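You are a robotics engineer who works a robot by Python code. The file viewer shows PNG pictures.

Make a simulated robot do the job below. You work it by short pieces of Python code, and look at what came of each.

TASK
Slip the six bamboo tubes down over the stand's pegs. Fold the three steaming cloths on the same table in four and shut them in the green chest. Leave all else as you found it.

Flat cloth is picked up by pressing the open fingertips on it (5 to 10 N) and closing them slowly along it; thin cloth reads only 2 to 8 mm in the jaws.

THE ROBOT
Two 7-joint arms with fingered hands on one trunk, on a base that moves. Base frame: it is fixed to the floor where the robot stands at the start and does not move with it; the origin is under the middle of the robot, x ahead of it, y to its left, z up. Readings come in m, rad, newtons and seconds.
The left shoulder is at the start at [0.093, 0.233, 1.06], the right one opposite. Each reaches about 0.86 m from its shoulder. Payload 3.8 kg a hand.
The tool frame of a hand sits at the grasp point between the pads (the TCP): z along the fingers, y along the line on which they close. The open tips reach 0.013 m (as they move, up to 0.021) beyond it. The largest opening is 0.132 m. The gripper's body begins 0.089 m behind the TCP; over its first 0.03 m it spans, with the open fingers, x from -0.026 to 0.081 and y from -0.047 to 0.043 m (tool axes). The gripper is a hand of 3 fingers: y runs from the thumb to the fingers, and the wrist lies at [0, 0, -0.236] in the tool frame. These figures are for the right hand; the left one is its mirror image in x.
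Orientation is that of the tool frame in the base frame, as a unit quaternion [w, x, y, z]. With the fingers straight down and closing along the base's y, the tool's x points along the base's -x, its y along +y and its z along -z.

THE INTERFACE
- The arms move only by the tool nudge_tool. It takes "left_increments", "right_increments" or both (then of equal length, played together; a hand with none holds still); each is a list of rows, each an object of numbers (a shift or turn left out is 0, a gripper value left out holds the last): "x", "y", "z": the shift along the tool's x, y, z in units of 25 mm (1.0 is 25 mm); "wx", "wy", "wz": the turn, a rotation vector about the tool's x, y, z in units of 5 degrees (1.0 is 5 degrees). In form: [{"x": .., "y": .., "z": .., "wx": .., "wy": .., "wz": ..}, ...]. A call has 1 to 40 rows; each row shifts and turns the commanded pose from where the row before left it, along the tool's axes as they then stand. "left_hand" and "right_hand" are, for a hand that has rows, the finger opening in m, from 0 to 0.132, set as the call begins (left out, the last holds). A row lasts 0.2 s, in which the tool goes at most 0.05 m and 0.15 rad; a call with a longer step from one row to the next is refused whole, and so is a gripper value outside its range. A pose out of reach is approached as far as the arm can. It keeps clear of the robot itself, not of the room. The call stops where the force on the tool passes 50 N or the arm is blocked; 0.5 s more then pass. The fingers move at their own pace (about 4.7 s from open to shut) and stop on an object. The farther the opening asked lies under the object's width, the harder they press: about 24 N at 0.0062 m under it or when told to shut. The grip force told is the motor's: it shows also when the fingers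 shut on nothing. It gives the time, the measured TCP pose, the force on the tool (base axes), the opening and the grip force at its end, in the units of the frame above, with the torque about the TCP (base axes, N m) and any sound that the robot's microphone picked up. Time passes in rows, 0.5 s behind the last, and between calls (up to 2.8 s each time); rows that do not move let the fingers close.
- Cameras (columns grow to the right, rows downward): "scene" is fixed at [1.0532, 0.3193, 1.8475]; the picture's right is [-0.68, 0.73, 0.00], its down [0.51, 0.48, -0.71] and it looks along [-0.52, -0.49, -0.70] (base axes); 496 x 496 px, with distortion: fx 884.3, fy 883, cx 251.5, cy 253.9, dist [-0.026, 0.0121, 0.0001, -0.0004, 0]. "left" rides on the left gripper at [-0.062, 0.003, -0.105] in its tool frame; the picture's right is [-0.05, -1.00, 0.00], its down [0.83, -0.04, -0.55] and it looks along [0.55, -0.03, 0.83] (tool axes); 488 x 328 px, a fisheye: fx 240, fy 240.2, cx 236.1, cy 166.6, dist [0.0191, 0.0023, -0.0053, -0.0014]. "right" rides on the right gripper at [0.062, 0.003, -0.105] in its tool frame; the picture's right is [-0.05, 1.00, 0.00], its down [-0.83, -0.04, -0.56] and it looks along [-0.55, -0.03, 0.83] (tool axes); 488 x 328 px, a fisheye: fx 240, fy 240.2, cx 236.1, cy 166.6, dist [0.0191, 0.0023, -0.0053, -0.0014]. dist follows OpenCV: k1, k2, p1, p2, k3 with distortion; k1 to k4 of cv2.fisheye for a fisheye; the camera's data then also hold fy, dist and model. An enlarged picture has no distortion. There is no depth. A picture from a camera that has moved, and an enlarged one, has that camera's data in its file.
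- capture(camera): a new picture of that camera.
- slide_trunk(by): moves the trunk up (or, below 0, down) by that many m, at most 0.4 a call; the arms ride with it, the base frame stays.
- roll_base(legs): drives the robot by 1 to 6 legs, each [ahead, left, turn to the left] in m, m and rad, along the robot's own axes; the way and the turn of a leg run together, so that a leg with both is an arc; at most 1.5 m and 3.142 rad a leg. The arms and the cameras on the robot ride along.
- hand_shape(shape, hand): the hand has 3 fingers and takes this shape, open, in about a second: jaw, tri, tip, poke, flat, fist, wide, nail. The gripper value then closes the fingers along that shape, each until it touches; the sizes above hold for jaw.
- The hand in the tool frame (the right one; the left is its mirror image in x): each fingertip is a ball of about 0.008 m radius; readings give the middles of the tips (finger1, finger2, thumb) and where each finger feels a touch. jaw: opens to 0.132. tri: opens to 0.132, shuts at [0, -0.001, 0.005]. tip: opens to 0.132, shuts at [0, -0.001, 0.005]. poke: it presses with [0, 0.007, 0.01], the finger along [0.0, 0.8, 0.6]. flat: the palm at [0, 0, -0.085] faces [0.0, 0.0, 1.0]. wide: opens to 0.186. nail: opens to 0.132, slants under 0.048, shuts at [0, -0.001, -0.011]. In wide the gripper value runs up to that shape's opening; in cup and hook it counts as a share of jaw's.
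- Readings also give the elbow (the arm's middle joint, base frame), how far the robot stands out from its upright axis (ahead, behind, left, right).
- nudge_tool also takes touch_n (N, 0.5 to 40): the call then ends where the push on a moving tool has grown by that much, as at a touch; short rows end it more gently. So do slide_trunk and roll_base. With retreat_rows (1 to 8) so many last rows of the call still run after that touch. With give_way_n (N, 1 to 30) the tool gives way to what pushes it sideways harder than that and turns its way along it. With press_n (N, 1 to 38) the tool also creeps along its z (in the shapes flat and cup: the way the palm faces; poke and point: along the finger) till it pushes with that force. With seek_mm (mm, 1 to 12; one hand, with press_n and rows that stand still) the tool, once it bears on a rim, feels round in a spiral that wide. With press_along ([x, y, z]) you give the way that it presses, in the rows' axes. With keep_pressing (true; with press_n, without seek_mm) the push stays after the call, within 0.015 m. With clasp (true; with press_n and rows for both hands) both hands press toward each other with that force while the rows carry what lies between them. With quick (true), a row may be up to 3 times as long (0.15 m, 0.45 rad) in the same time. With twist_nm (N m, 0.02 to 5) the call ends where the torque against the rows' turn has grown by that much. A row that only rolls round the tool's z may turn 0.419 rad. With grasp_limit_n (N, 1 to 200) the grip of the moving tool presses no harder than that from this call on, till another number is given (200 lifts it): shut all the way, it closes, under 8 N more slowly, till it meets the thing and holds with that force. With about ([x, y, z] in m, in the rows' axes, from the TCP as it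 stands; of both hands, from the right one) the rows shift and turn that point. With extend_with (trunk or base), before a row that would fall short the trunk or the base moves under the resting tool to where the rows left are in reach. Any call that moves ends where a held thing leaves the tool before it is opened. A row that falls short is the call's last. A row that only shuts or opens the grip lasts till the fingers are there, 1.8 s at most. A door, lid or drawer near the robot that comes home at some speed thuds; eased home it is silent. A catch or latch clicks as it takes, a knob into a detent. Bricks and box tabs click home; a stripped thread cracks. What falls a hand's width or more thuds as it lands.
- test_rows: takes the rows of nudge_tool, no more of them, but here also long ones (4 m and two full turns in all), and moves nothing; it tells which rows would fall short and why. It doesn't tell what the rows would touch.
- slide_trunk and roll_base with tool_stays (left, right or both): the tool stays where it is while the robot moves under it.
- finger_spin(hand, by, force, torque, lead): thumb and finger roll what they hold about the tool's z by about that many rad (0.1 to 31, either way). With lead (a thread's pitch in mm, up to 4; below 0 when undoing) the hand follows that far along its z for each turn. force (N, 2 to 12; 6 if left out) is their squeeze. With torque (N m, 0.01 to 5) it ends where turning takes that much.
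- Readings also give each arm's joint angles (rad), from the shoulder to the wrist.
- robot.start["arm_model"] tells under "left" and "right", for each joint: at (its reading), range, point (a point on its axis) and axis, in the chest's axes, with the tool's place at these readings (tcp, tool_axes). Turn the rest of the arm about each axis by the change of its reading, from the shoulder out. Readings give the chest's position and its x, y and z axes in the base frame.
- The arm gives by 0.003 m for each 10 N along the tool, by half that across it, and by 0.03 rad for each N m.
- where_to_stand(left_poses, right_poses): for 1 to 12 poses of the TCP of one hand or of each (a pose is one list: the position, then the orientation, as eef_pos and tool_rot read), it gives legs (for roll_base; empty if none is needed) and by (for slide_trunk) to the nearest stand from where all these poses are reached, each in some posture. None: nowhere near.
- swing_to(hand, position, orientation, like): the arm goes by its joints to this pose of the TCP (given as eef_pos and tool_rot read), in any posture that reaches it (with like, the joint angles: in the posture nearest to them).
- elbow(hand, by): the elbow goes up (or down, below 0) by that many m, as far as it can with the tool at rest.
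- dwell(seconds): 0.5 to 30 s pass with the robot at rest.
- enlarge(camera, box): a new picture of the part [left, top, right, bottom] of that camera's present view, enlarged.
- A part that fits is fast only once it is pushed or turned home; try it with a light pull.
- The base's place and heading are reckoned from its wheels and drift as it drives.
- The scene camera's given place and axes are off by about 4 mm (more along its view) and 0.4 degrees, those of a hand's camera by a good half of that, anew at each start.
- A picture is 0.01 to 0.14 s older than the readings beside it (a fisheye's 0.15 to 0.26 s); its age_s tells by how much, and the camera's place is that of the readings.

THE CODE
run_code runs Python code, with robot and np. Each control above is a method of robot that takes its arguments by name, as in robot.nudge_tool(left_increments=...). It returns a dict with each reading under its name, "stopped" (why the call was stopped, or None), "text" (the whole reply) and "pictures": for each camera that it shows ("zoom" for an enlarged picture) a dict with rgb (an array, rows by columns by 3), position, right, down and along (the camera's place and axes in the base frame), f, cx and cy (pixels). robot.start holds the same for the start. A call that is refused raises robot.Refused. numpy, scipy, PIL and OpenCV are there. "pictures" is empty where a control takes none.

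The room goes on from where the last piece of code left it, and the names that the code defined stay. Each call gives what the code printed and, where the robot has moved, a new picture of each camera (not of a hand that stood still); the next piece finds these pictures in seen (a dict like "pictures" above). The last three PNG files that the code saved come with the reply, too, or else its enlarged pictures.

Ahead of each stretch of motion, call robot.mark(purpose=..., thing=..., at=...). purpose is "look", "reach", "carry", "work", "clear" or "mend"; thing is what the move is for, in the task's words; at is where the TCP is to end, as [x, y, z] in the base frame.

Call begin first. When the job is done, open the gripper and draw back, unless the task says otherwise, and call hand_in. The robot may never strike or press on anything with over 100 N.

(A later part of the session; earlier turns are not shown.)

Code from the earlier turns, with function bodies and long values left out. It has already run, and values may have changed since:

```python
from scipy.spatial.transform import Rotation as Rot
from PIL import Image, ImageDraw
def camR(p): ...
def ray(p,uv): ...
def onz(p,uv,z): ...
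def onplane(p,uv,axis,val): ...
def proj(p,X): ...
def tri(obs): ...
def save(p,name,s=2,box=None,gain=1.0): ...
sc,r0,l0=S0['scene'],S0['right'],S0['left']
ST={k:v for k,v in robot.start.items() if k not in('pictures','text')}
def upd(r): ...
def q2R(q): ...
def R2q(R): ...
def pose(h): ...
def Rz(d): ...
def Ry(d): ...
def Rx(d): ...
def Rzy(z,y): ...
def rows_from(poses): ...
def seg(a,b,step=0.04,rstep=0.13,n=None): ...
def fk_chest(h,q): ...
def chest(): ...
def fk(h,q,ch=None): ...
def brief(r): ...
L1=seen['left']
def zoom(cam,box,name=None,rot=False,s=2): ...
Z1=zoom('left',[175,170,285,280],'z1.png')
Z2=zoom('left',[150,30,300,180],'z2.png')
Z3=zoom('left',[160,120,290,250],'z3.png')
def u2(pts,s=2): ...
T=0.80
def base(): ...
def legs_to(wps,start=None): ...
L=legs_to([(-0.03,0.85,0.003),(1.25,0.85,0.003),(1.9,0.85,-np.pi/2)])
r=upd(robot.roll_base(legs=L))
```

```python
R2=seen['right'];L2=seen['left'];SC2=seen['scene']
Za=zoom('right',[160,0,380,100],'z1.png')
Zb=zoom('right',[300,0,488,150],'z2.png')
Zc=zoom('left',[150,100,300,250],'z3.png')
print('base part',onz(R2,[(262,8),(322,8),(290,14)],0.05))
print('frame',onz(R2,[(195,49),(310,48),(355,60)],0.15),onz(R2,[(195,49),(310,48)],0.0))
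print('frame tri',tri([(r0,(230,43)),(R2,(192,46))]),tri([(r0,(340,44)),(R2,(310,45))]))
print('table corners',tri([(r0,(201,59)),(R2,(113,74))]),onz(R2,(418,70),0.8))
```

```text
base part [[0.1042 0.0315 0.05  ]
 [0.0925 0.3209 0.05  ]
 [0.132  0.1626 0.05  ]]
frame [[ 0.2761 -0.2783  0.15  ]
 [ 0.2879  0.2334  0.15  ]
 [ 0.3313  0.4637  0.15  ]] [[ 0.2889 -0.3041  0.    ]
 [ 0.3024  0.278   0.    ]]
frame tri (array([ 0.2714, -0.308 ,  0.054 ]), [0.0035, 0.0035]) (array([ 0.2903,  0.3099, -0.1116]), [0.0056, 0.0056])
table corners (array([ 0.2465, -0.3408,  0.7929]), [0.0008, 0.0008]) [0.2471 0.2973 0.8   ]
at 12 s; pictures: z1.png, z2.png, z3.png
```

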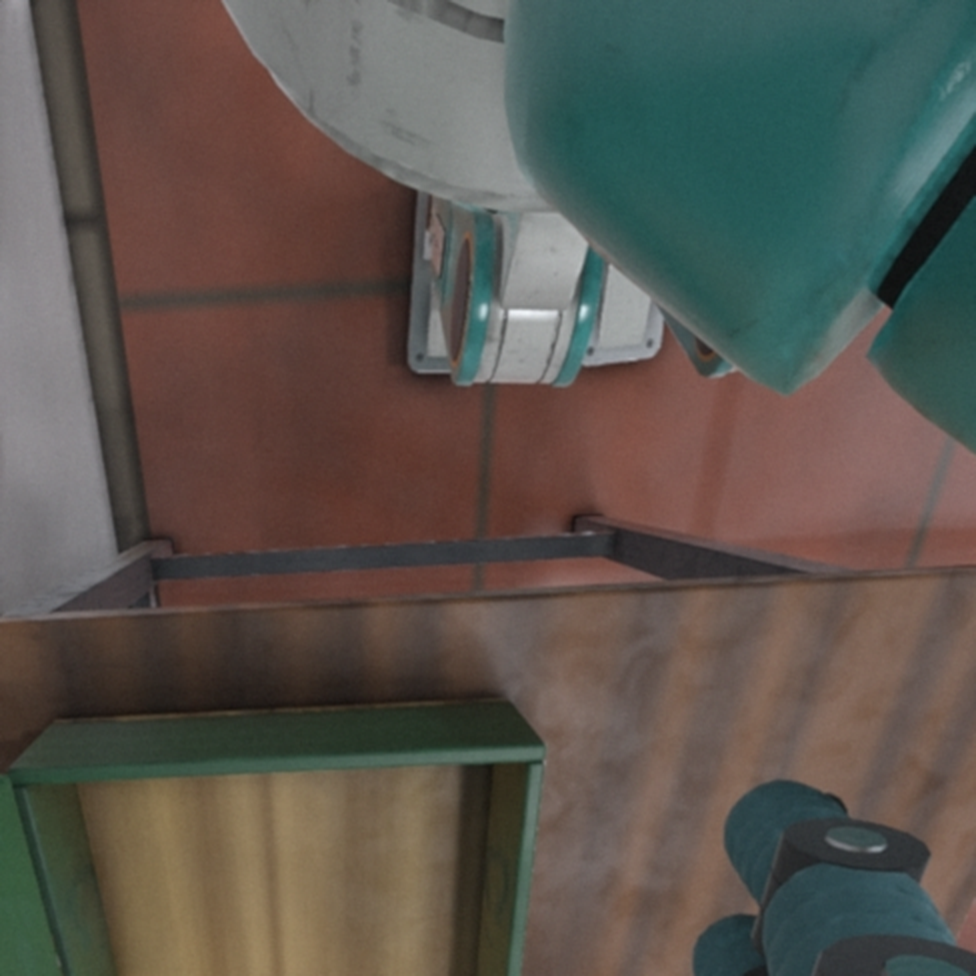

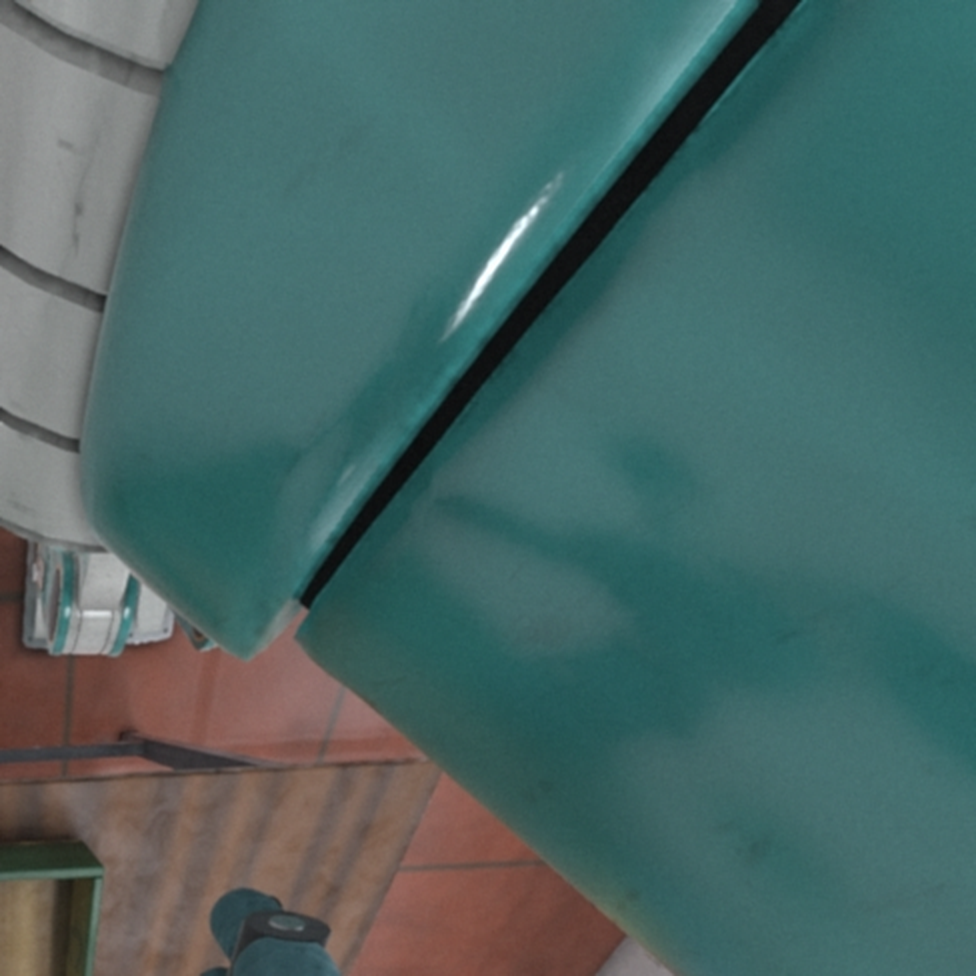

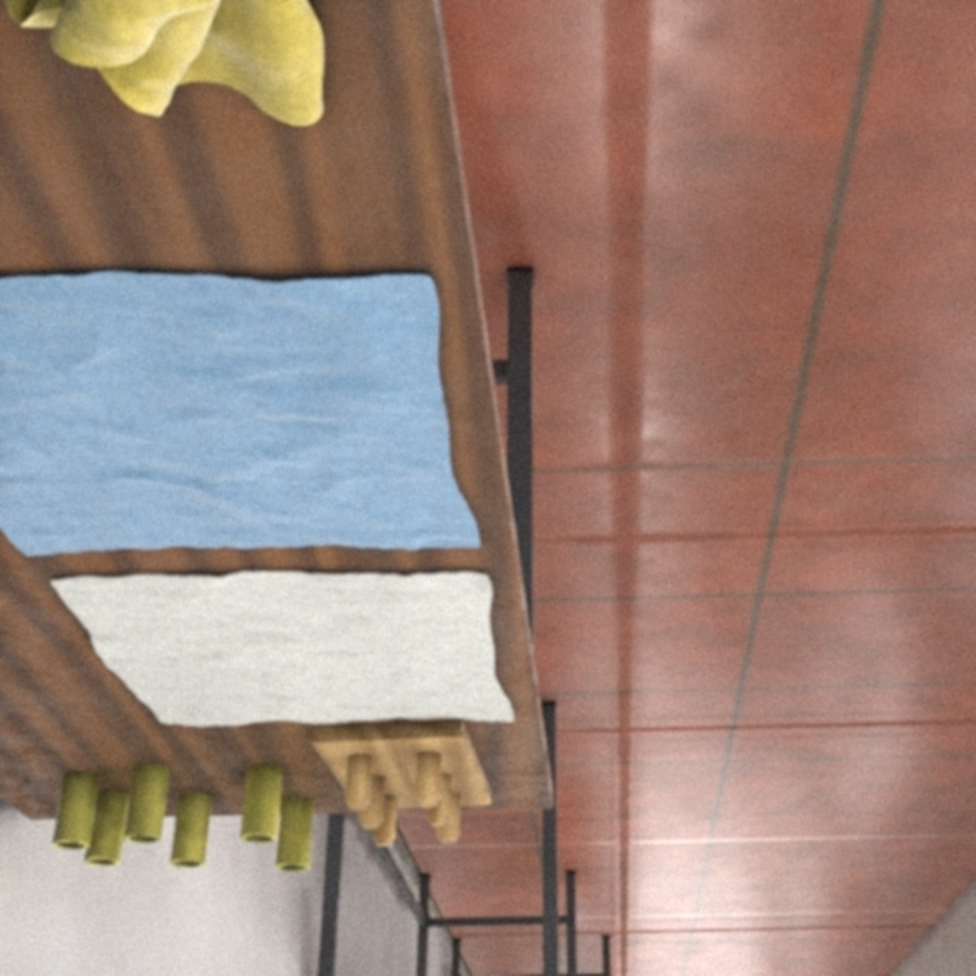

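```python
for i,b in enumerate([[0,0,488,328],[250,0,488,120],[400,0,488,200]]):
    try:
        z=zoom('left',b,f'z{i+1}.png'); print({k:v for k,v in z.items() if k in('f','cx','cy')}); print(onz(z,[(244,0),(487,0),(0,0)],0))
    except Exception as e: print(b,e)
```

```text
{'f': 113.8, 'cx': 243.8, 'cy': 243.8}
[[ 0.2085  0.4002  0.    ]
 [ 0.2483  1.5948  0.    ]
 [ 0.1691 -0.7827  0.    ]]
{'f': 233.9, 'cx': -13.9, 'cy': 501.5}
[[0.2285 1.0136 0.    ]
 [0.2479 1.5966 0.    ]
 [0.2091 0.4322 0.    ]]
{'f': 205.9, 'cx': 46.3, 'cy': 441.3}
[[0.2261 0.9341 0.    ]
 [0.2481 1.5963 0.    ]
 [0.2041 0.2744 0.    ]]
at 12 s; pictures: z1.png, z2.png, z3.png
```

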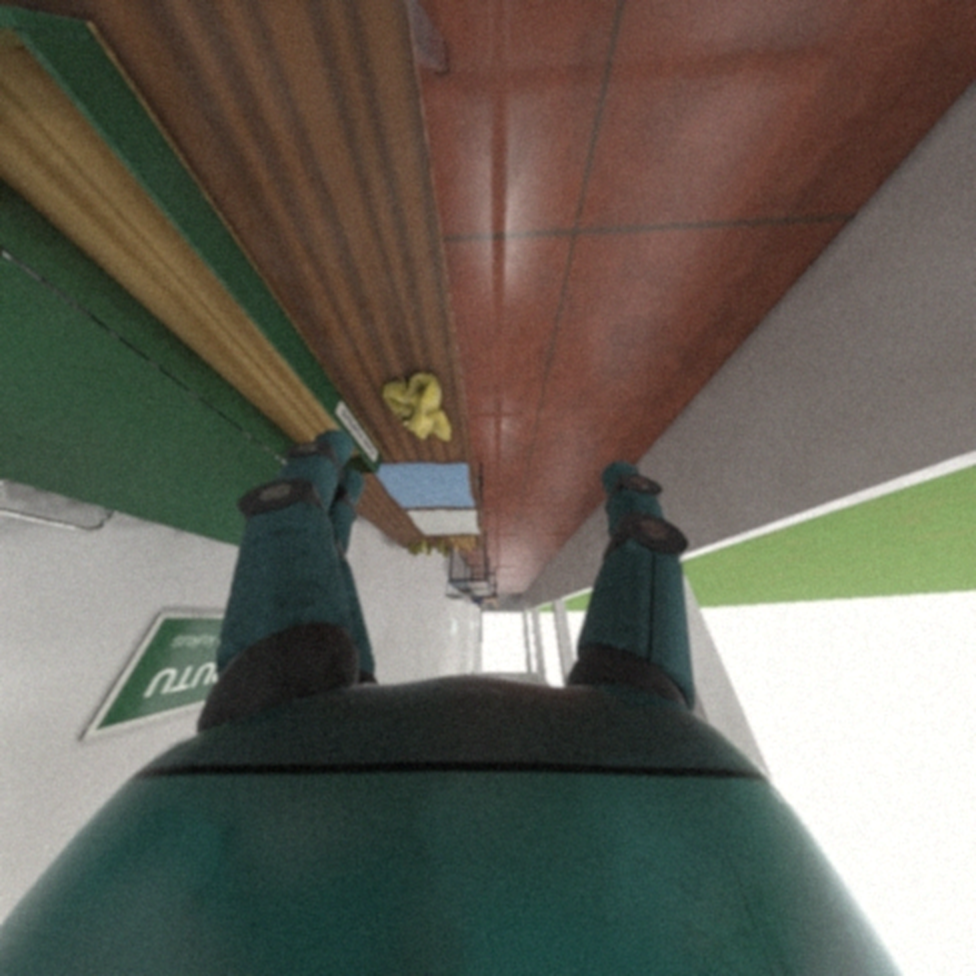

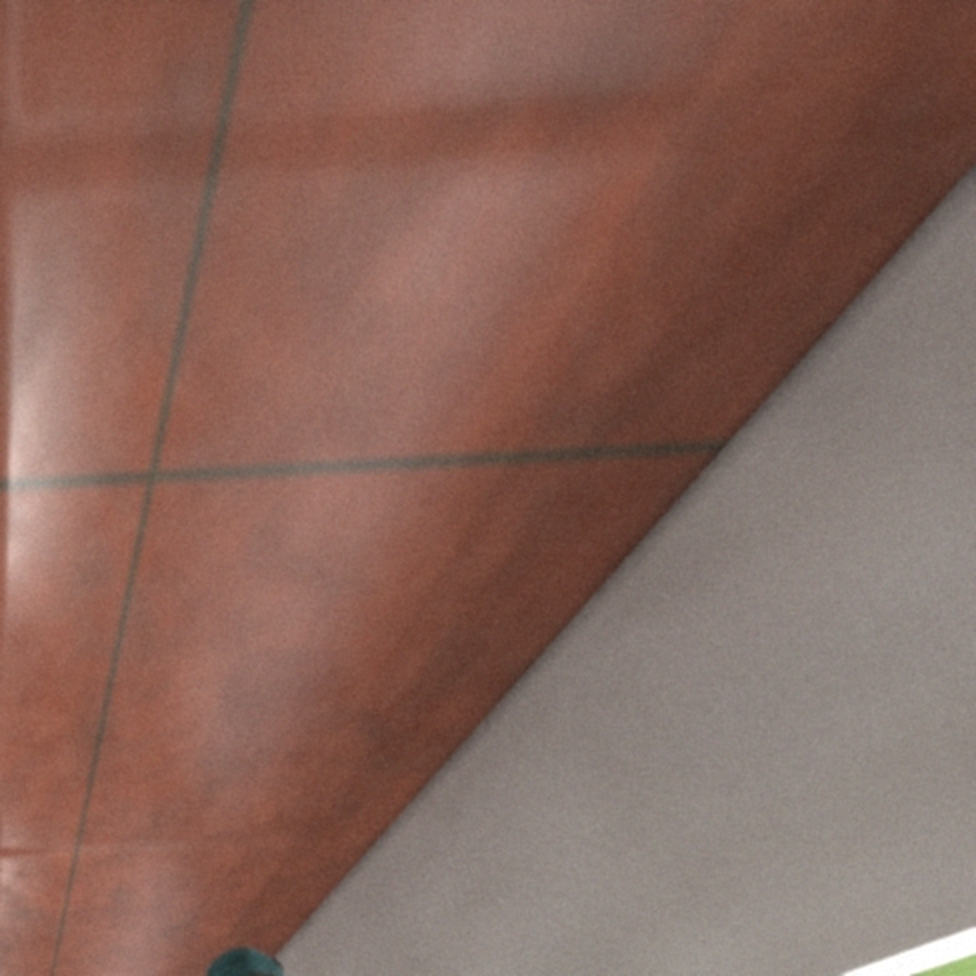

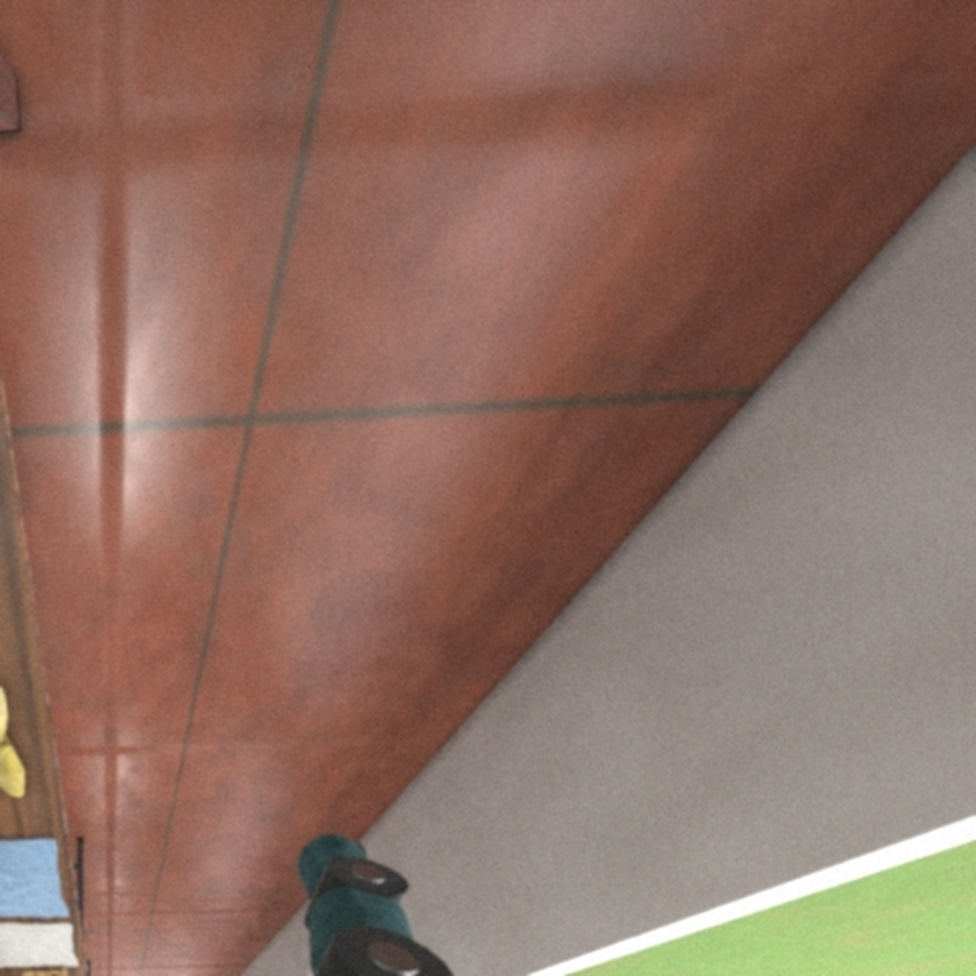

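```python
L=legs_to([(-0.11,0.28,0.0),(-0.05,0.82,0.0),(1.25,0.85,0.0),(1.9,0.85,-np.pi/2)]); print(L)
robot.mark(purpose='reach',thing='bamboo tubes',at=[2.1,0.40,1.24])
r=upd(robot.roll_base(legs=L)); print(r['text'])
```

```text
[[-0.1032, 0.1015, 0.004], [0.06, 0.54, 0.0], [1.3, 0.03, 0.0], [0.5105, 0.5105, -1.5708]]
time: 29.1
left_eef_pos: [2.1173, 0.3589, 1.2395]
left_tool_rot: [-0.153, -0.652, 0.726, -0.158]
left_contact_force: [-0.4, 0.3, 0.2]
left_ft_torque: [-0.02, -0.08, 0.04]
left_gripper_width: 0.1318
left_finger_force: 0.1
left_shape: jaw
left_fingertips: [[-0.0114, 0.0746, 0.0046], [0.0126, 0.0734, 0.0049], [0.0, -0.0757, 0.0041]]
left_joint angles: [2.911, 1.314, -1.382, 1.649, -1.171, 1.923, 2.508]
left_elbow: [2.3419, 0.5579, 1.278]
right_eef_pos: [1.6453, 0.5683, 1.1362]
right_tool_rot: [-0.001, 0.714, 0.7, 0.001]
right_contact_force: [0.5, -0.3, -0.1]
right_ft_torque: [0.04, 0.08, 0.0]
right_gripper_width: 0.1318
right_finger_force: 0.0
right_shape: jaw
right_fingertips: [[0.0128, 0.0743, 0.0056], [-0.0122, 0.074, 0.0053], [-0.0008, -0.0756, 0.0044]]
right_joint angles: [2.794, -0.222, 1.178, 2.152, 0.559, 2.009, -0.161]
right_elbow: [1.903, 0.5381, 1.2229]
trunk travel left (down, up): [-0.35, 0.132]
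robot x, y, heading: [1.9266, 0.809, -1.594]
stands out: [0.47, 0.28, 0.49, 0.36]
chest position: [1.9254, 0.7665, 1.0488]
chest axes: [[-0.0184, -0.8735, -0.4864], [0.9998, -0.0209, -0.0002], [-0.01, -0.4863, 0.8737]]
stops so far: 1
cut short: leg 4
at 29 s; pictures: scene, right, left
```

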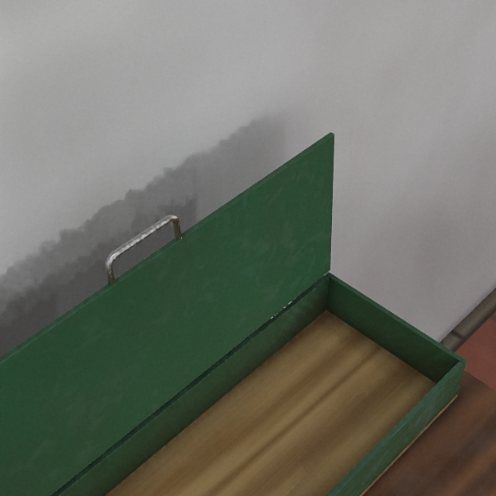

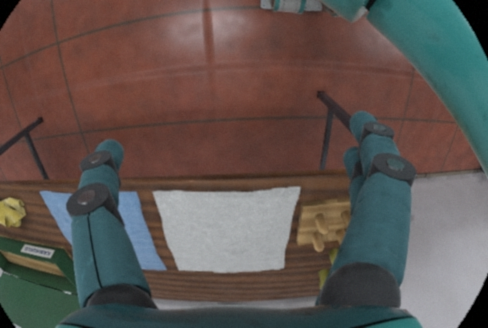

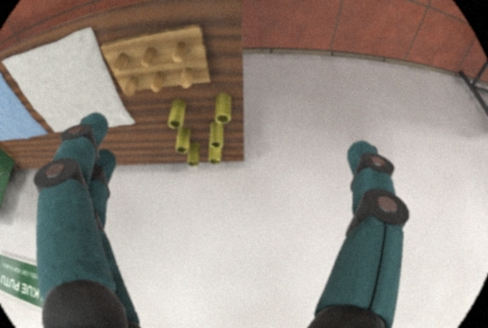

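```python
R3=seen['right'];L3=seen['left']
print({k:v for k,v in L3.items() if k!='rgb'})
Zt=zoom('left',[160,85,245,170],'z1.png')
Zs=zoom('left',[98,15,215,105],'z2.png')
Zr=zoom('right',[140,150,360,310],'z3.png')
print('table end',onz(L3,[(242,5),(243,80),(244,160)],0.795),'back edge',onz(L3,[(130,164),(200,162)],0.795))
print('front edge',onz(R3,[(10,182),(150,178),(250,176),(340,174),(420,175)],0.795))
print('legs',onz(R3,[(321,93),(41,119)],0))
```

```text
{'position': array([2.1217, 0.4596, 1.307 ]), 'right': array([ 0.9985, -0.0541,  0.0067]), 'down': array([-0.0335, -0.5111,  0.8589]), 'along': array([-0.043 , -0.8578, -0.5122]), 'f': 240.0, 'cx': 236.1, 'cy': 166.6, 'fy': 240.2, 'dist': array([ 0.0191,  0.0023, -0.0053, -0.0014]), 'model': 'fisheye', 'age_s': 0.184}
table end [[ 2.1269  0.2629  0.795 ]
 [ 2.1214  0.0505  0.795 ]
 [ 2.1129 -0.3487  0.795 ]] back edge [[ 1.6214 -0.3459  0.795 ]
 [ 1.9346 -0.352   0.795 ]]
front edge [[0.8557 0.3257 0.795 ]
 [1.4179 0.3152 0.795 ]
 [1.6577 0.3051 0.795 ]
 [1.8776 0.2936 0.795 ]
 [2.1462 0.2672 0.795 ]]
legs [[2.0858 0.2539 0.    ]
 [0.2717 0.2953 0.    ]]
at 29 s; pictures: z1.png, z2.png, z3.png
```

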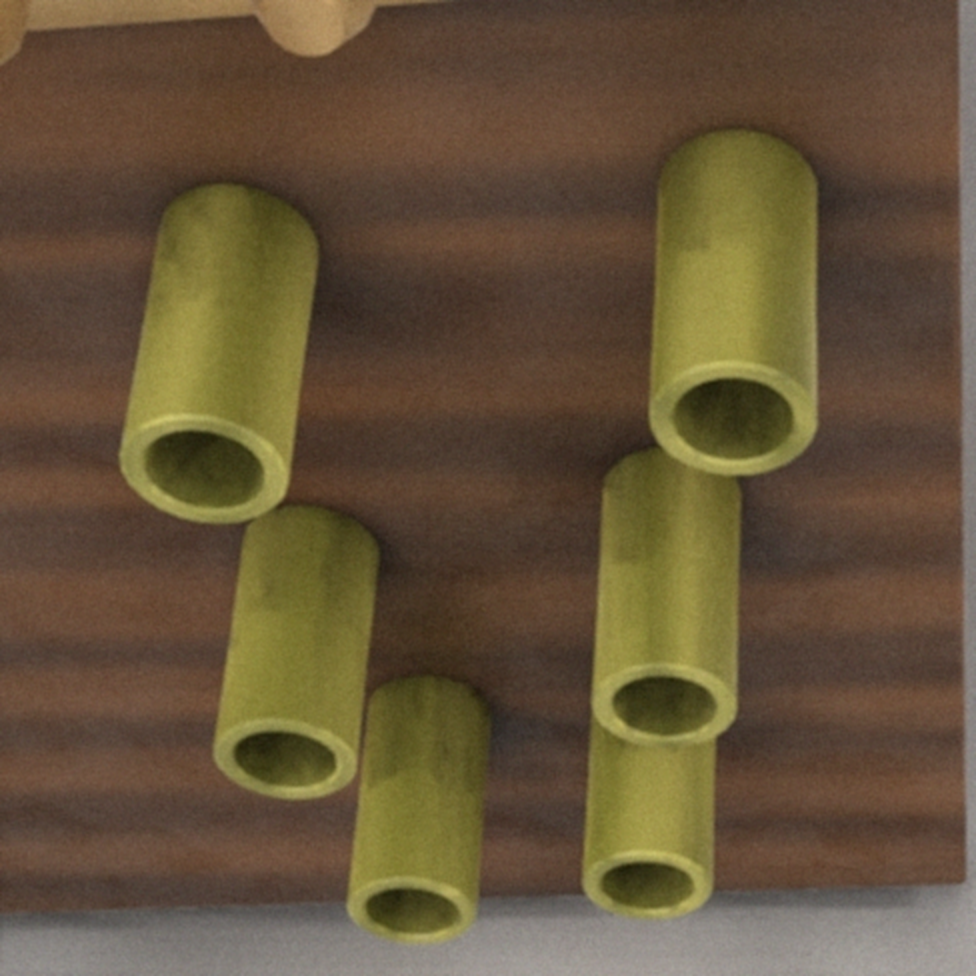

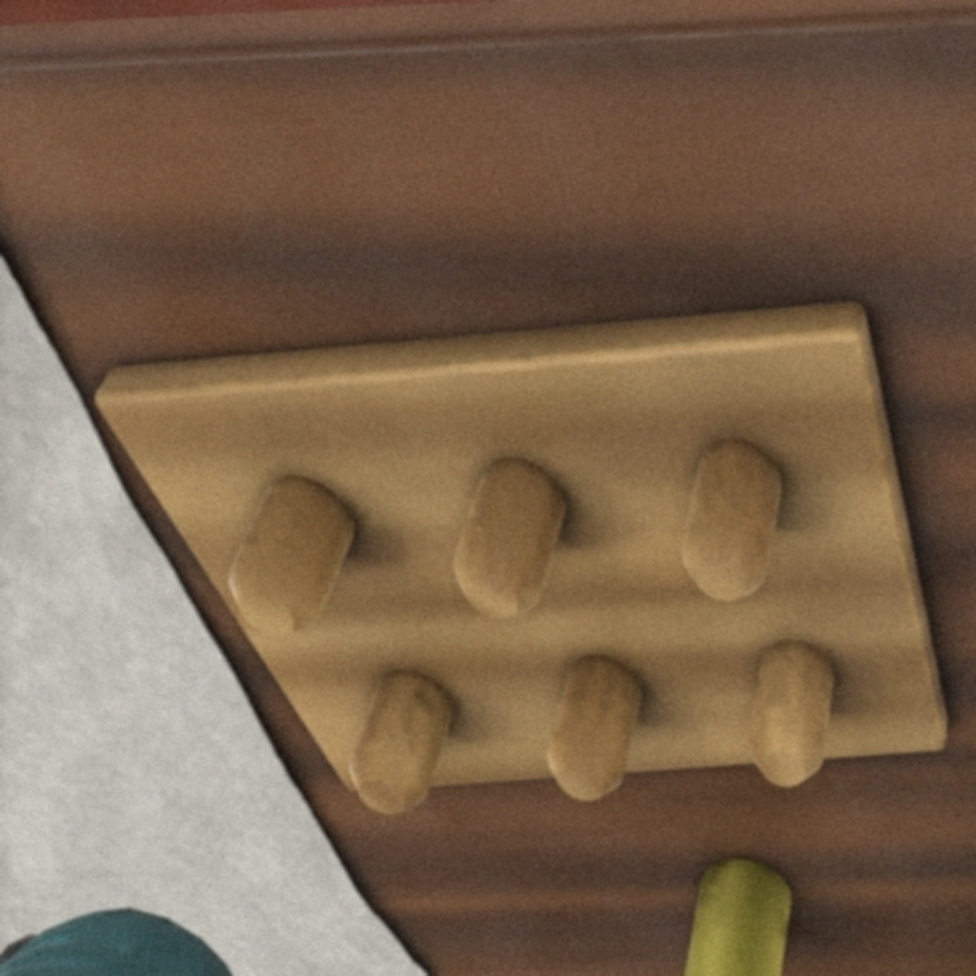

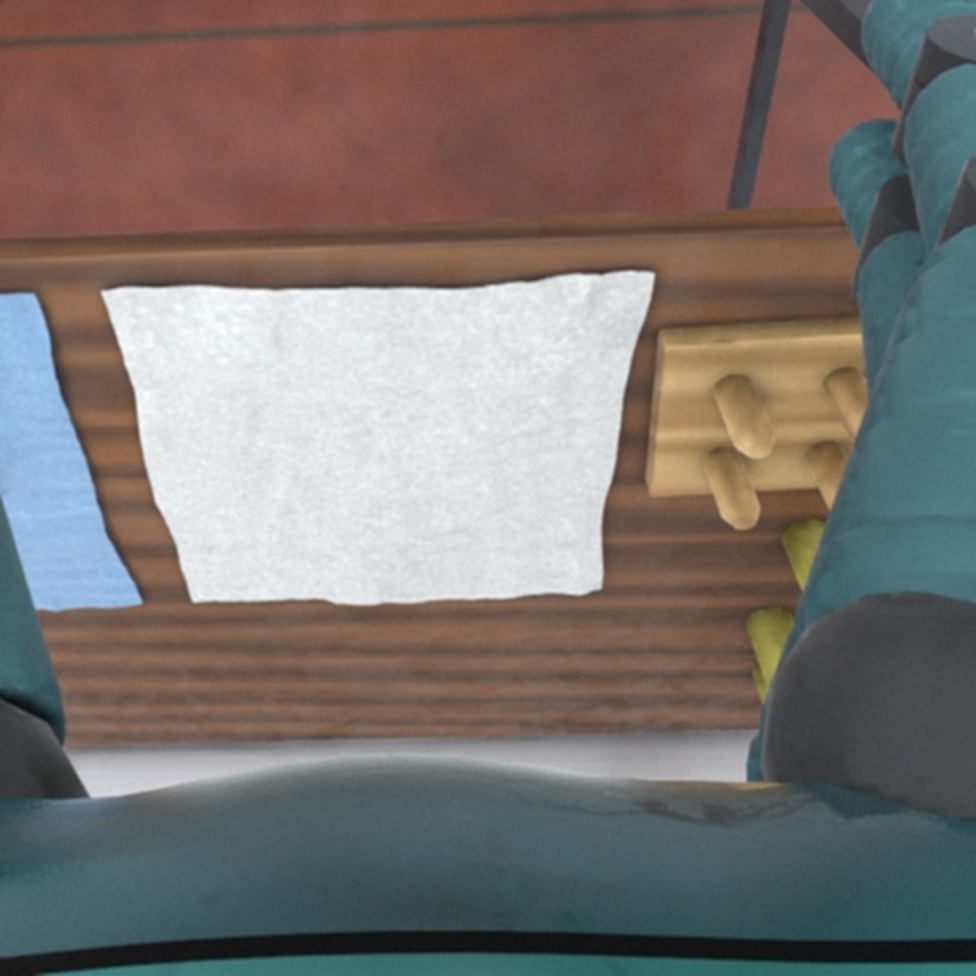

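```python
T=0.795
tops=[(204,468),(733,418),(286,758),(665,705),(412,909),(647,884)]
feet=[(232,183),(738,129),(311,506),(671,447),(428,676),None]
for t,f in zip(tops,feet):
    if f is None: continue
    F=onz(Zt,u2(f),T); d=ray(Zt,u2(t))[0]; o=Zt['position']
    c=F[:2]+np.array([0,-0.0205])
    s=(c-o[:2])@d[:2]/(d[:2]@d[:2]); print(F, o+d*s)
H=0.09
print(onz(Zt,u2(tops),T+H))
print('outer',np.linalg.norm(np.diff(onz(Zt,u2([(650,414),(817,422)]),T+H),axis=0)),'inner',np.linalg.norm(np.diff(onz(Zt,u2([(672,416),(794,421)]),T+H),axis=0)))
print('stand corner tri',tri([(Zs,u2((96,398))),(Zr,u2((668,344)))]), tri([(Zs,u2((352,793))),(Zr,u2((652,496)))]))
print('peg tip tri',tri([(Zs,u2((272,603))),(Zr,u2((757,443)))]), tri([(Zs,u2((388,785))),(Zr,u2((743,515)))]))
print('stand top',onz(Zs,u2([(96,398),(866,332),(946,748),(352,793)]),T+0.02))
print('peg feet',onz(Zs,u2([(305,476),(520,457),(738,438),(412,671),(600,656),(796,641)]),T+0.02))
print('peg dia',np.linalg.norm(np.diff(onz(Zs,u2([(686,510),(774,520)]),T+0.045),axis=0)))
print('white',onz(Zr,u2([(103,290),(655,272),(603,590),(192,603)]),T),'blue',onz(Zr,u2([(37,293),(143,604)]),T))
print('edge',onz(Zr,u2([(0,241),(400,224),(830,208)]),T))
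```

```text
[ 1.9324 -0.0045  0.795 ] [ 1.9298 -0.0239  0.8746]
[2.0653 0.0055 0.795 ] [ 2.0636 -0.0148  0.8737]
[ 1.9219 -0.1318  0.795 ] [ 1.9182 -0.1511  0.874 ]
[ 2.0337 -0.1123  0.795 ] [ 2.0321 -0.1325  0.8735]
[ 1.9398 -0.2187  0.795 ] [ 1.937  -0.2385  0.8732]
[[ 1.9344 -0.0123  0.885 ]
 [ 2.0652 -0.0025  0.885 ]
 [ 1.9234 -0.1355  0.885 ]
 [ 2.0345 -0.1169  0.885 ]
 [ 1.942  -0.2195  0.885 ]
 [ 2.0173 -0.2096  0.885 ]]
outer 0.03984618622834343 inner 0.029108555717722584
stand corner tri (array([1.7866, 0.2202, 0.8186]), [0.0001, 0.0001]) (array([1.7889, 0.0601, 0.8168]), [0.0, 0.0])
peg tip tri (array([1.8352, 0.1777, 0.8676]), [0.0005, 0.0005]) (array([1.8369, 0.1023, 0.8661]), [0.0006, 0.0006])
stand top [[1.7841 0.2183 0.815 ]
 [2.0364 0.2238 0.815 ]
 [2.038  0.0664 0.815 ]
 [1.7876 0.0586 0.815 ]]
peg feet [[1.838  0.1896 0.815 ]
 [1.9131 0.1917 0.815 ]
 [1.9876 0.1937 0.815 ]
 [1.8393 0.1139 0.815 ]
 [1.9133 0.116  0.815 ]
 [1.989  0.1179 0.815 ]]
peg dia 0.028436672540657622
white [[ 1.4133  0.2736  0.795 ]
 [ 1.7801  0.2627  0.795 ]
 [ 1.7627 -0.0976  0.795 ]
 [ 1.3933 -0.0922  0.795 ]] blue [[ 1.3683  0.2742  0.795 ]
 [ 1.3487 -0.0907  0.795 ]]
edge [[1.3583 0.3184 0.795 ]
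 [1.616  0.3134 0.795 ]
 [1.885  0.3064 0.795 ]]
at 29 s; pictures: none, as the robot has not moved
```

```python
print('edge by L2',onz(Zc,u2([(440,10),(497,380),(553,800)]),T))
h_end=-np.pi-0.022
L=legs_to([(2.36,0.70,-2.35),(2.42,0.29,h_end)]); print(L)
robot.mark(purpose='reach',thing='bamboo tubes',at=[1.97,0.10,1.24])
r=upd(robot.roll_base(legs=L)); print(r['text'])
```

```text
edge by L2 [[0.817  0.3143 0.795 ]
 [1.1328 0.3171 0.795 ]
 [2.0594 0.3152 0.795 ]]
[[-0.0706, 0.4522, -0.756], [0.1011, 0.4139, -0.8136]]
time: 37.4
left_eef_pos: [1.9624, 0.1067, 1.2398]
left_tool_rot: [-0.22, 0.047, 0.974, -0.005]
left_contact_force: [0.4, 0.8, 0.2]
left_ft_torque: [-0.13, 0.03, 0.08]
left_gripper_width: 0.1318
left_finger_force: 0.0
left_shape: jaw
left_fingertips: [[-0.0114, 0.0746, 0.0046], [0.0126, 0.0734, 0.0049], [0.0, -0.0757, 0.0041]]
left_joint angles: [2.911, 1.314, -1.382, 1.649, -1.171, 1.923, 2.508]
left_elbow: [2.1632, -0.117, 1.2781]
right_eef_pos: [2.1668, 0.5801, 1.1362]
right_tool_rot: [0.0, 1.0, -0.005, 0.001]
right_contact_force: [-0.2, -0.4, -0.1]
right_ft_torque: [0.07, -0.03, -0.01]
right_gripper_width: 0.1318
right_finger_force: 0.0
right_shape: jaw
right_fingertips: [[0.0128, 0.0743, 0.0056], [-0.0122, 0.074, 0.0053], [-0.0008, -0.0756, 0.0044]]
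right_joint angles: [2.794, -0.222, 1.178, 2.152, 0.559, 2.009, -0.161]
right_elbow: [2.1379, 0.322, 1.223]
trunk travel left (down, up): [-0.35, 0.132]
robot x, y, heading: [2.415, 0.3025, 3.132]
stands out: [0.47, 0.28, 0.49, 0.36]
chest position: [2.3679, 0.3025, 1.0488]
chest axes: [[-0.8739, 0.0091, -0.4861], [-0.0106, -0.9999, 0.0004], [-0.486, 0.0055, 0.8739]]
stops so far: 1
at 37 s; pictures: scene, right, left
```

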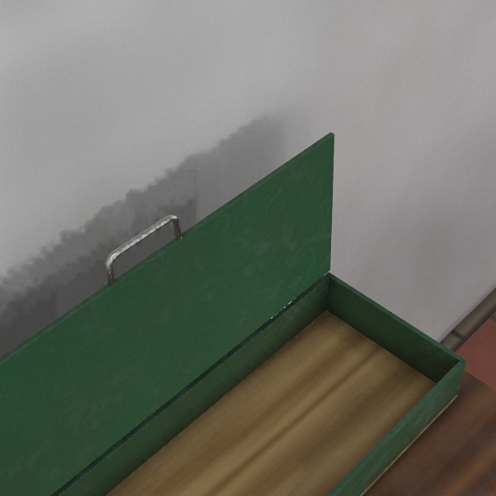

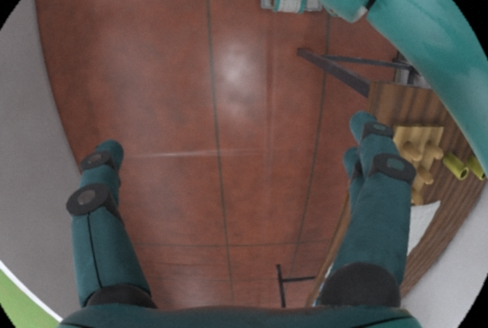

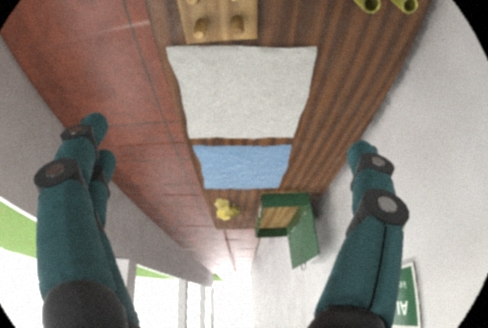

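```python
L4=seen['left'];R4=seen['right']
Z4a=zoom('left',[160,0,280,60],'z1.png')
Z4b=zoom('left',[300,0,430,40],'z2.png')
Z4c=zoom('right',[385,110,488,200],'z3.png')
for z in (Z4a,Z4b,Z4c): print({k:v for k,v in z.items() if k!='rgb'})
```

```text
{'position': array([2.0633, 0.1025, 1.3074]), 'right': array([-0.044 , -0.999 ,  0.0099]), 'down': array([-0.5103,  0.0309,  0.8594]), 'along': array([-0.8588,  0.0328, -0.5112]), 'f': 799.8, 'cx': 312.4, 'cy': 775.4, 'age_s': 0.186}
{'position': array([2.0633, 0.1025, 1.3074]), 'right': array([-0.044 , -0.999 ,  0.0099]), 'down': array([-0.5103,  0.0309,  0.8594]), 'along': array([-0.8588,  0.0328, -0.5112]), 'f': 478.1, 'cx': -143.5, 'cy': 656.6, 'age_s': 0.186}
{'position': array([2.2292, 0.576 , 1.2414]), 'right': array([-0.0633, -0.998 ,  0.0004]), 'down': array([-0.8298,  0.0529,  0.5555]), 'along': array([-0.5545,  0.0347, -0.8315]), 'f': 472.1, 'cx': -334.5, 'cy': 282.8, 'age_s': 0.251}
at 37 s; pictures: z1.png, z2.png, z3.png
```

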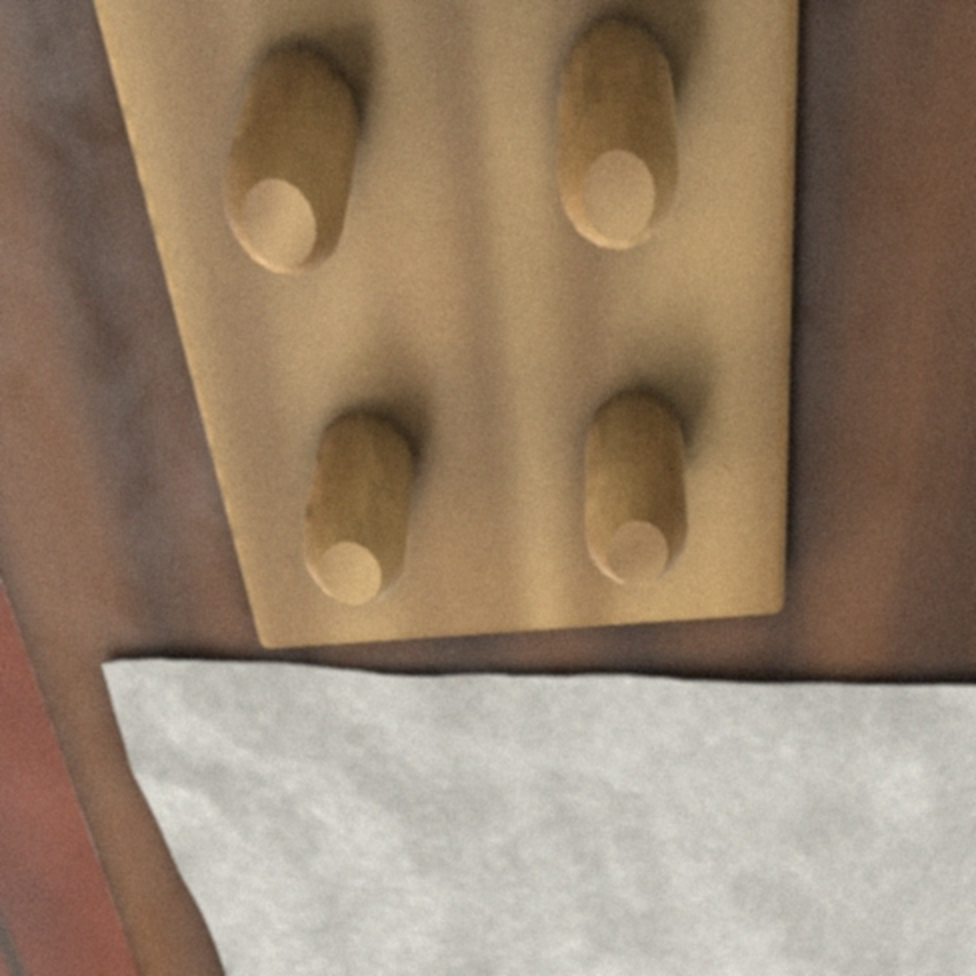

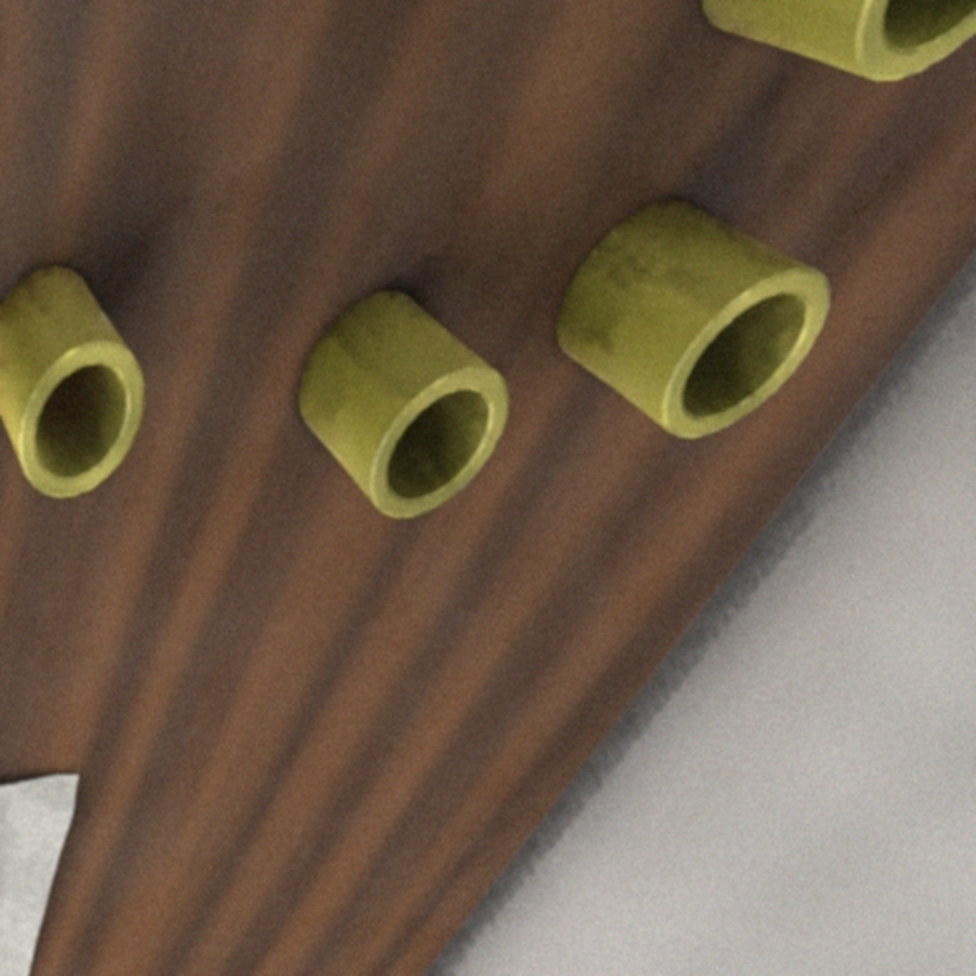

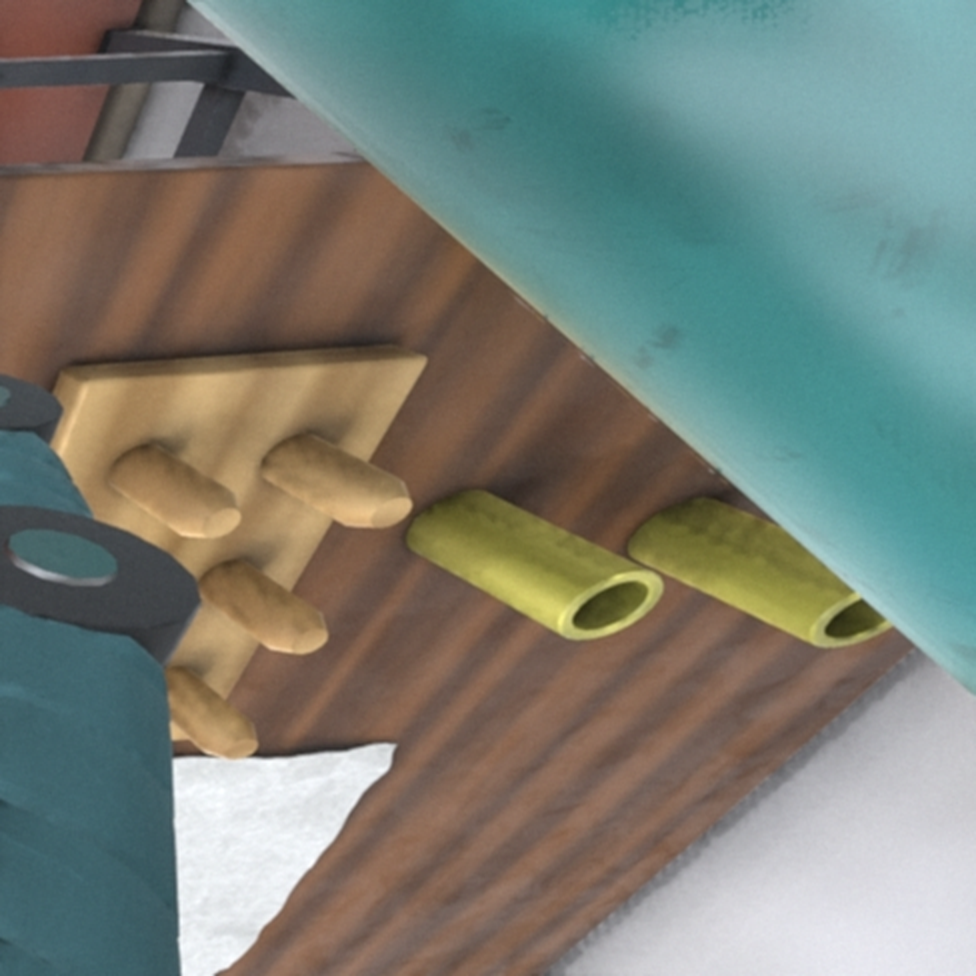

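```python
print('peg',tri([(Z4a,u2((618,194))),(Z4c,u2((313,640)))]),tri([(Z4a,u2((637,551))),(Z4c,u2((243,746)))]))
print('tube',tri([(Z4b,u2((80,420))),(Z4c,u2((611,604)))]))
PZ=0.875
pg=onz(Z4a,u2([(279,222),(618,194),(351,573),(637,551)]),PZ);print(pg)
print('tip dia',np.linalg.norm(np.diff(onz(Z4a,u2([(582,194),(654,194)]),PZ),axis=0)),'peg dia',np.linalg.norm(np.diff(onz(Z4a,u2([(560,160),(677,165)]),PZ-0.015),axis=0)))
tb=onz(Z4b,u2([(80,420),(439,443),(745,352)]),0.875);print(tb)
old=onz(Zt,u2(tops),0.874);print(old)
print('wall edge',onz(Z4b,u2([(975,255),(425,975)]),T))
```

```text
peg (array([1.911 , 0.1075, 0.8718]), [0.0029, 0.0029]) (array([1.8357, 0.1059, 0.8699]), [0.0022, 0.0022])
tube (array([ 1.9277, -0.0215,  0.8743]), [0.004, 0.004])
[[1.9135 0.1812 0.875 ]
 [1.9149 0.1064 0.875 ]
 [1.8388 0.1796 0.875 ]
 [1.8406 0.105  0.875 ]]
tip dia 0.01569049549154423 peg dia 0.026041346145620977
[[ 1.9318 -0.0225  0.875 ]
 [ 1.9196 -0.1507  0.875 ]
 [ 1.9388 -0.2384  0.875 ]]
[[ 1.9296 -0.0246  0.874 ]
 [ 2.0637 -0.0145  0.874 ]
 [ 1.9183 -0.1511  0.874 ]
 [ 2.0322 -0.1319  0.874 ]
 [ 1.9373 -0.2372  0.874 ]
 [ 2.0146 -0.227   0.874 ]]
wall edge [[ 1.9389 -0.3638  0.795 ]
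 [ 1.6127 -0.3549  0.795 ]]
at 37 s; pictures: none, as the robot has not moved
```

```python
def dense(start,wps,rad=0.035):
    K=[(np.array(start[0],float),start[1])]
    for w in wps:
        if isinstance(w,tuple) and len(w)==2 and np.ndim(w[1])==2: K.append((np.array(w[0],float),w[1]))
        else: K.append((np.array(w,float),K[-1][1]))
    N=60; P=[];Rs=[]
    def at(i,t):
        (p0,R0),(p1,R1)=K[i],K[i+1]
        return p0+(p1-p0)*t, R0@Rot.from_rotvec(Rot.from_matrix(R0.T@R1).as_rotvec()*t).as_matrix()
    Ls=[max(np.linalg.norm(K[i+1][0]-K[i][0]),1e-6) for i in range(len(K)-1)]
    rr=[0]+[min(rad,0.45*Ls[i],0.45*Ls[i+1]) for i in range(len(Ls)-1)]+[0]
    out=[K[0]]
    for i in range(len(Ls)):
        t0=rr[i]/Ls[i]; t1=1-rr[i+1]/Ls[i]
        for t in np.linspace(t0,t1,N)[1:]: out.append(at(i,t))
        if i+1<len(Ls):
            tb=rr[i+1]/Ls[i+1]; a=at(i,t1)[0]; b=K[i+1][0]; c=at(i+1,tb)[0]
            for s in np.linspace(0,1,21)[1:]:
                R=at(i,t1+(1-t1)*2*s)[1] if s<0.5 else at(i+1,tb*(2*s-1))[1]
                out.append(((1-s)**2*a+2*s*(1-s)*b+s*s*c,R))
    return out
def cumu(D,v,w):
    u=[0]
    for (p0,R0),(p1,R1) in zip(D[:-1],D[1:]):
        ang=np.arccos(np.clip((np.trace(R0.T@R1)-1)/2,-1,1))
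        u.append(u[-1]+max(np.linalg.norm(p1-p0)/v,ang/w,1e-9))
    return np.array(u)
def profile(U,n=None,ein=True,eout=True):
    def wts(n):
        a=np.ones(n)
        for i,f in enumerate((0.35,0.7)):
            if i<n:
                if ein: a[i]=min(a[i],f)
                if eout: a[n-1-i]=min(a[n-1-i],f)
        return a
    if n is None:
        n=1
        while wts(n).sum()<U: n+=1
    a=wts(n); return np.cumsum(a)/a.sum()
def sample(D,u,fr):
    out=[D[0]]
    for f in fr:
        x=f*u[-1]; i=min(max(np.searchsorted(u,x),1),len(u)-1); t=(x-u[i-1])/(u[i]-u[i-1])
        (p0,R0),(p1,R1)=D[i-1],D[i]
        out.append((p0+(p1-p0)*t,R0@Rot.from_rotvec(Rot.from_matrix(R0.T@R1).as_rotvec()*t).as_matrix()))
    return out
def plan(paths,v=0.045,w=0.135,rad=0.035,n=None,ein=True,eout=True,starts=None):
    Ds={h:dense(starts[h] if starts else pose(h),wp,rad) for h,wp in paths.items()}
    us={h:cumu(D,v,w) for h,D in Ds.items()}
    fr=profile(max(u[-1] for u in us.values()),n,ein,eout)
    return {h:sample(Ds[h],us[h],fr) for h in Ds}
ZR=dict(x=0.0)
def status(r,hs=('left','right')):
    s=f"t={r.get('time')} stopped={r.get('stopped')}"
    for h in hs:
        s+=f"\n {h}: p={r[h+'_eef_pos']} q={r[h+'_tool_rot']} F={r[h+'_contact_force']} w={r[h+'_gripper_width']} g={r[h+'_finger_force']} j={r[h+'_joint angles']} el={r[h+'_elbow']}"
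    std=('_eef_pos','_tool_rot','_contact_force','_ft_torque','_gripper_width','_finger_force','_shape','_fingertips','_joint angles','_elbow')
    for line in r['text'].split('\n'):
        k=line.split(':')[0]
        if any(k.endswith(x) for x in std) or k in('time','trunk travel left (down, up)','robot x, y, heading','stands out','chest position','chest axes','stops so far') or 'allow a turn' in k: continue
        s+='\n  | '+line
    print(s)
def check(PP):
    n=len(next(iter(PP.values())))-1
    r=robot.test_rows(**{h+'_increments':rows_from(P) for h,P in PP.items()})
    return r['text']
def go(paths,grip=None,still=0,v=0.045,w=0.135,rad=0.035,n=None,ein=True,eout=True,test=True,quiet=False,pre=0,**kw):
    PP=plan(paths,v,w,rad,n,ein,eout)
    if test:
        t=check(PP)
        if 'every row is in reach' not in t: raise RuntimeError(t)
    a={h+'_increments':[ZR]*pre+rows_from(P)+[ZR]*still for h,P in PP.items()}
    for h,g in (grip or {}).items(): a[h+'_hand']=g
    r=upd(robot.nudge_tool(**a,**kw))
    if not quiet: status(r,list(paths))
    return r
def down(az): return Rzy([0,0,-1],[np.cos(np.radians(az)),np.sin(np.radians(az)),0])
RG=down(45)
tubes=dict(A=[1.931,-0.023],B=[2.065,-0.013],C=[1.919,-0.151],D=[2.033,-0.131],E=[1.938,-0.238],F=[2.016,-0.227])
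pegs=[[1.838,0.180],[1.913,0.1815],[1.840,0.105],[1.988,0.183],[1.915,0.1065],[1.990,0.108]]
wp=[(np.r_[tubes['A'],0.93],RG)]
for k,pg_ in zip('ACEBDF',pegs):
    w_=[(np.r_[tubes[k],0.97],RG),np.r_[tubes[k],0.855],np.r_[tubes[k],0.97],np.r_[pg_,0.97],np.r_[pg_,0.877]]
    print(k,check(plan({'left':w_},v=0.1,w=0.3)).split('\n')[0])
robot.mark(purpose='reach',thing='bamboo tube',at=[*tubes['A'],0.855])
r=go({'left':[(np.r_[tubes['A'],1.02],RG),np.r_[tubes['A'],0.925]]},grip={'left':0.07},still=1,rad=0.06)
```

```text
A every row is in reach
C every row is in reach
E every row is in reach
B every row is in reach
D every row is in reach
F every row is in reach
t=39.9 stopped=None
 left: p=[1.9305, -0.0242, 0.9245] q=[0.001, 0.383, 0.924, 0.0] F=[-0.1, 0.1, -0.2] w=0.0703 g=0.0 j=[2.293, 1.634, -1.614, 1.887, -1.258, 1.557, 1.515] el=[2.17, -0.2019, 1.1569]
at 40 s; pictures: scene, left
```

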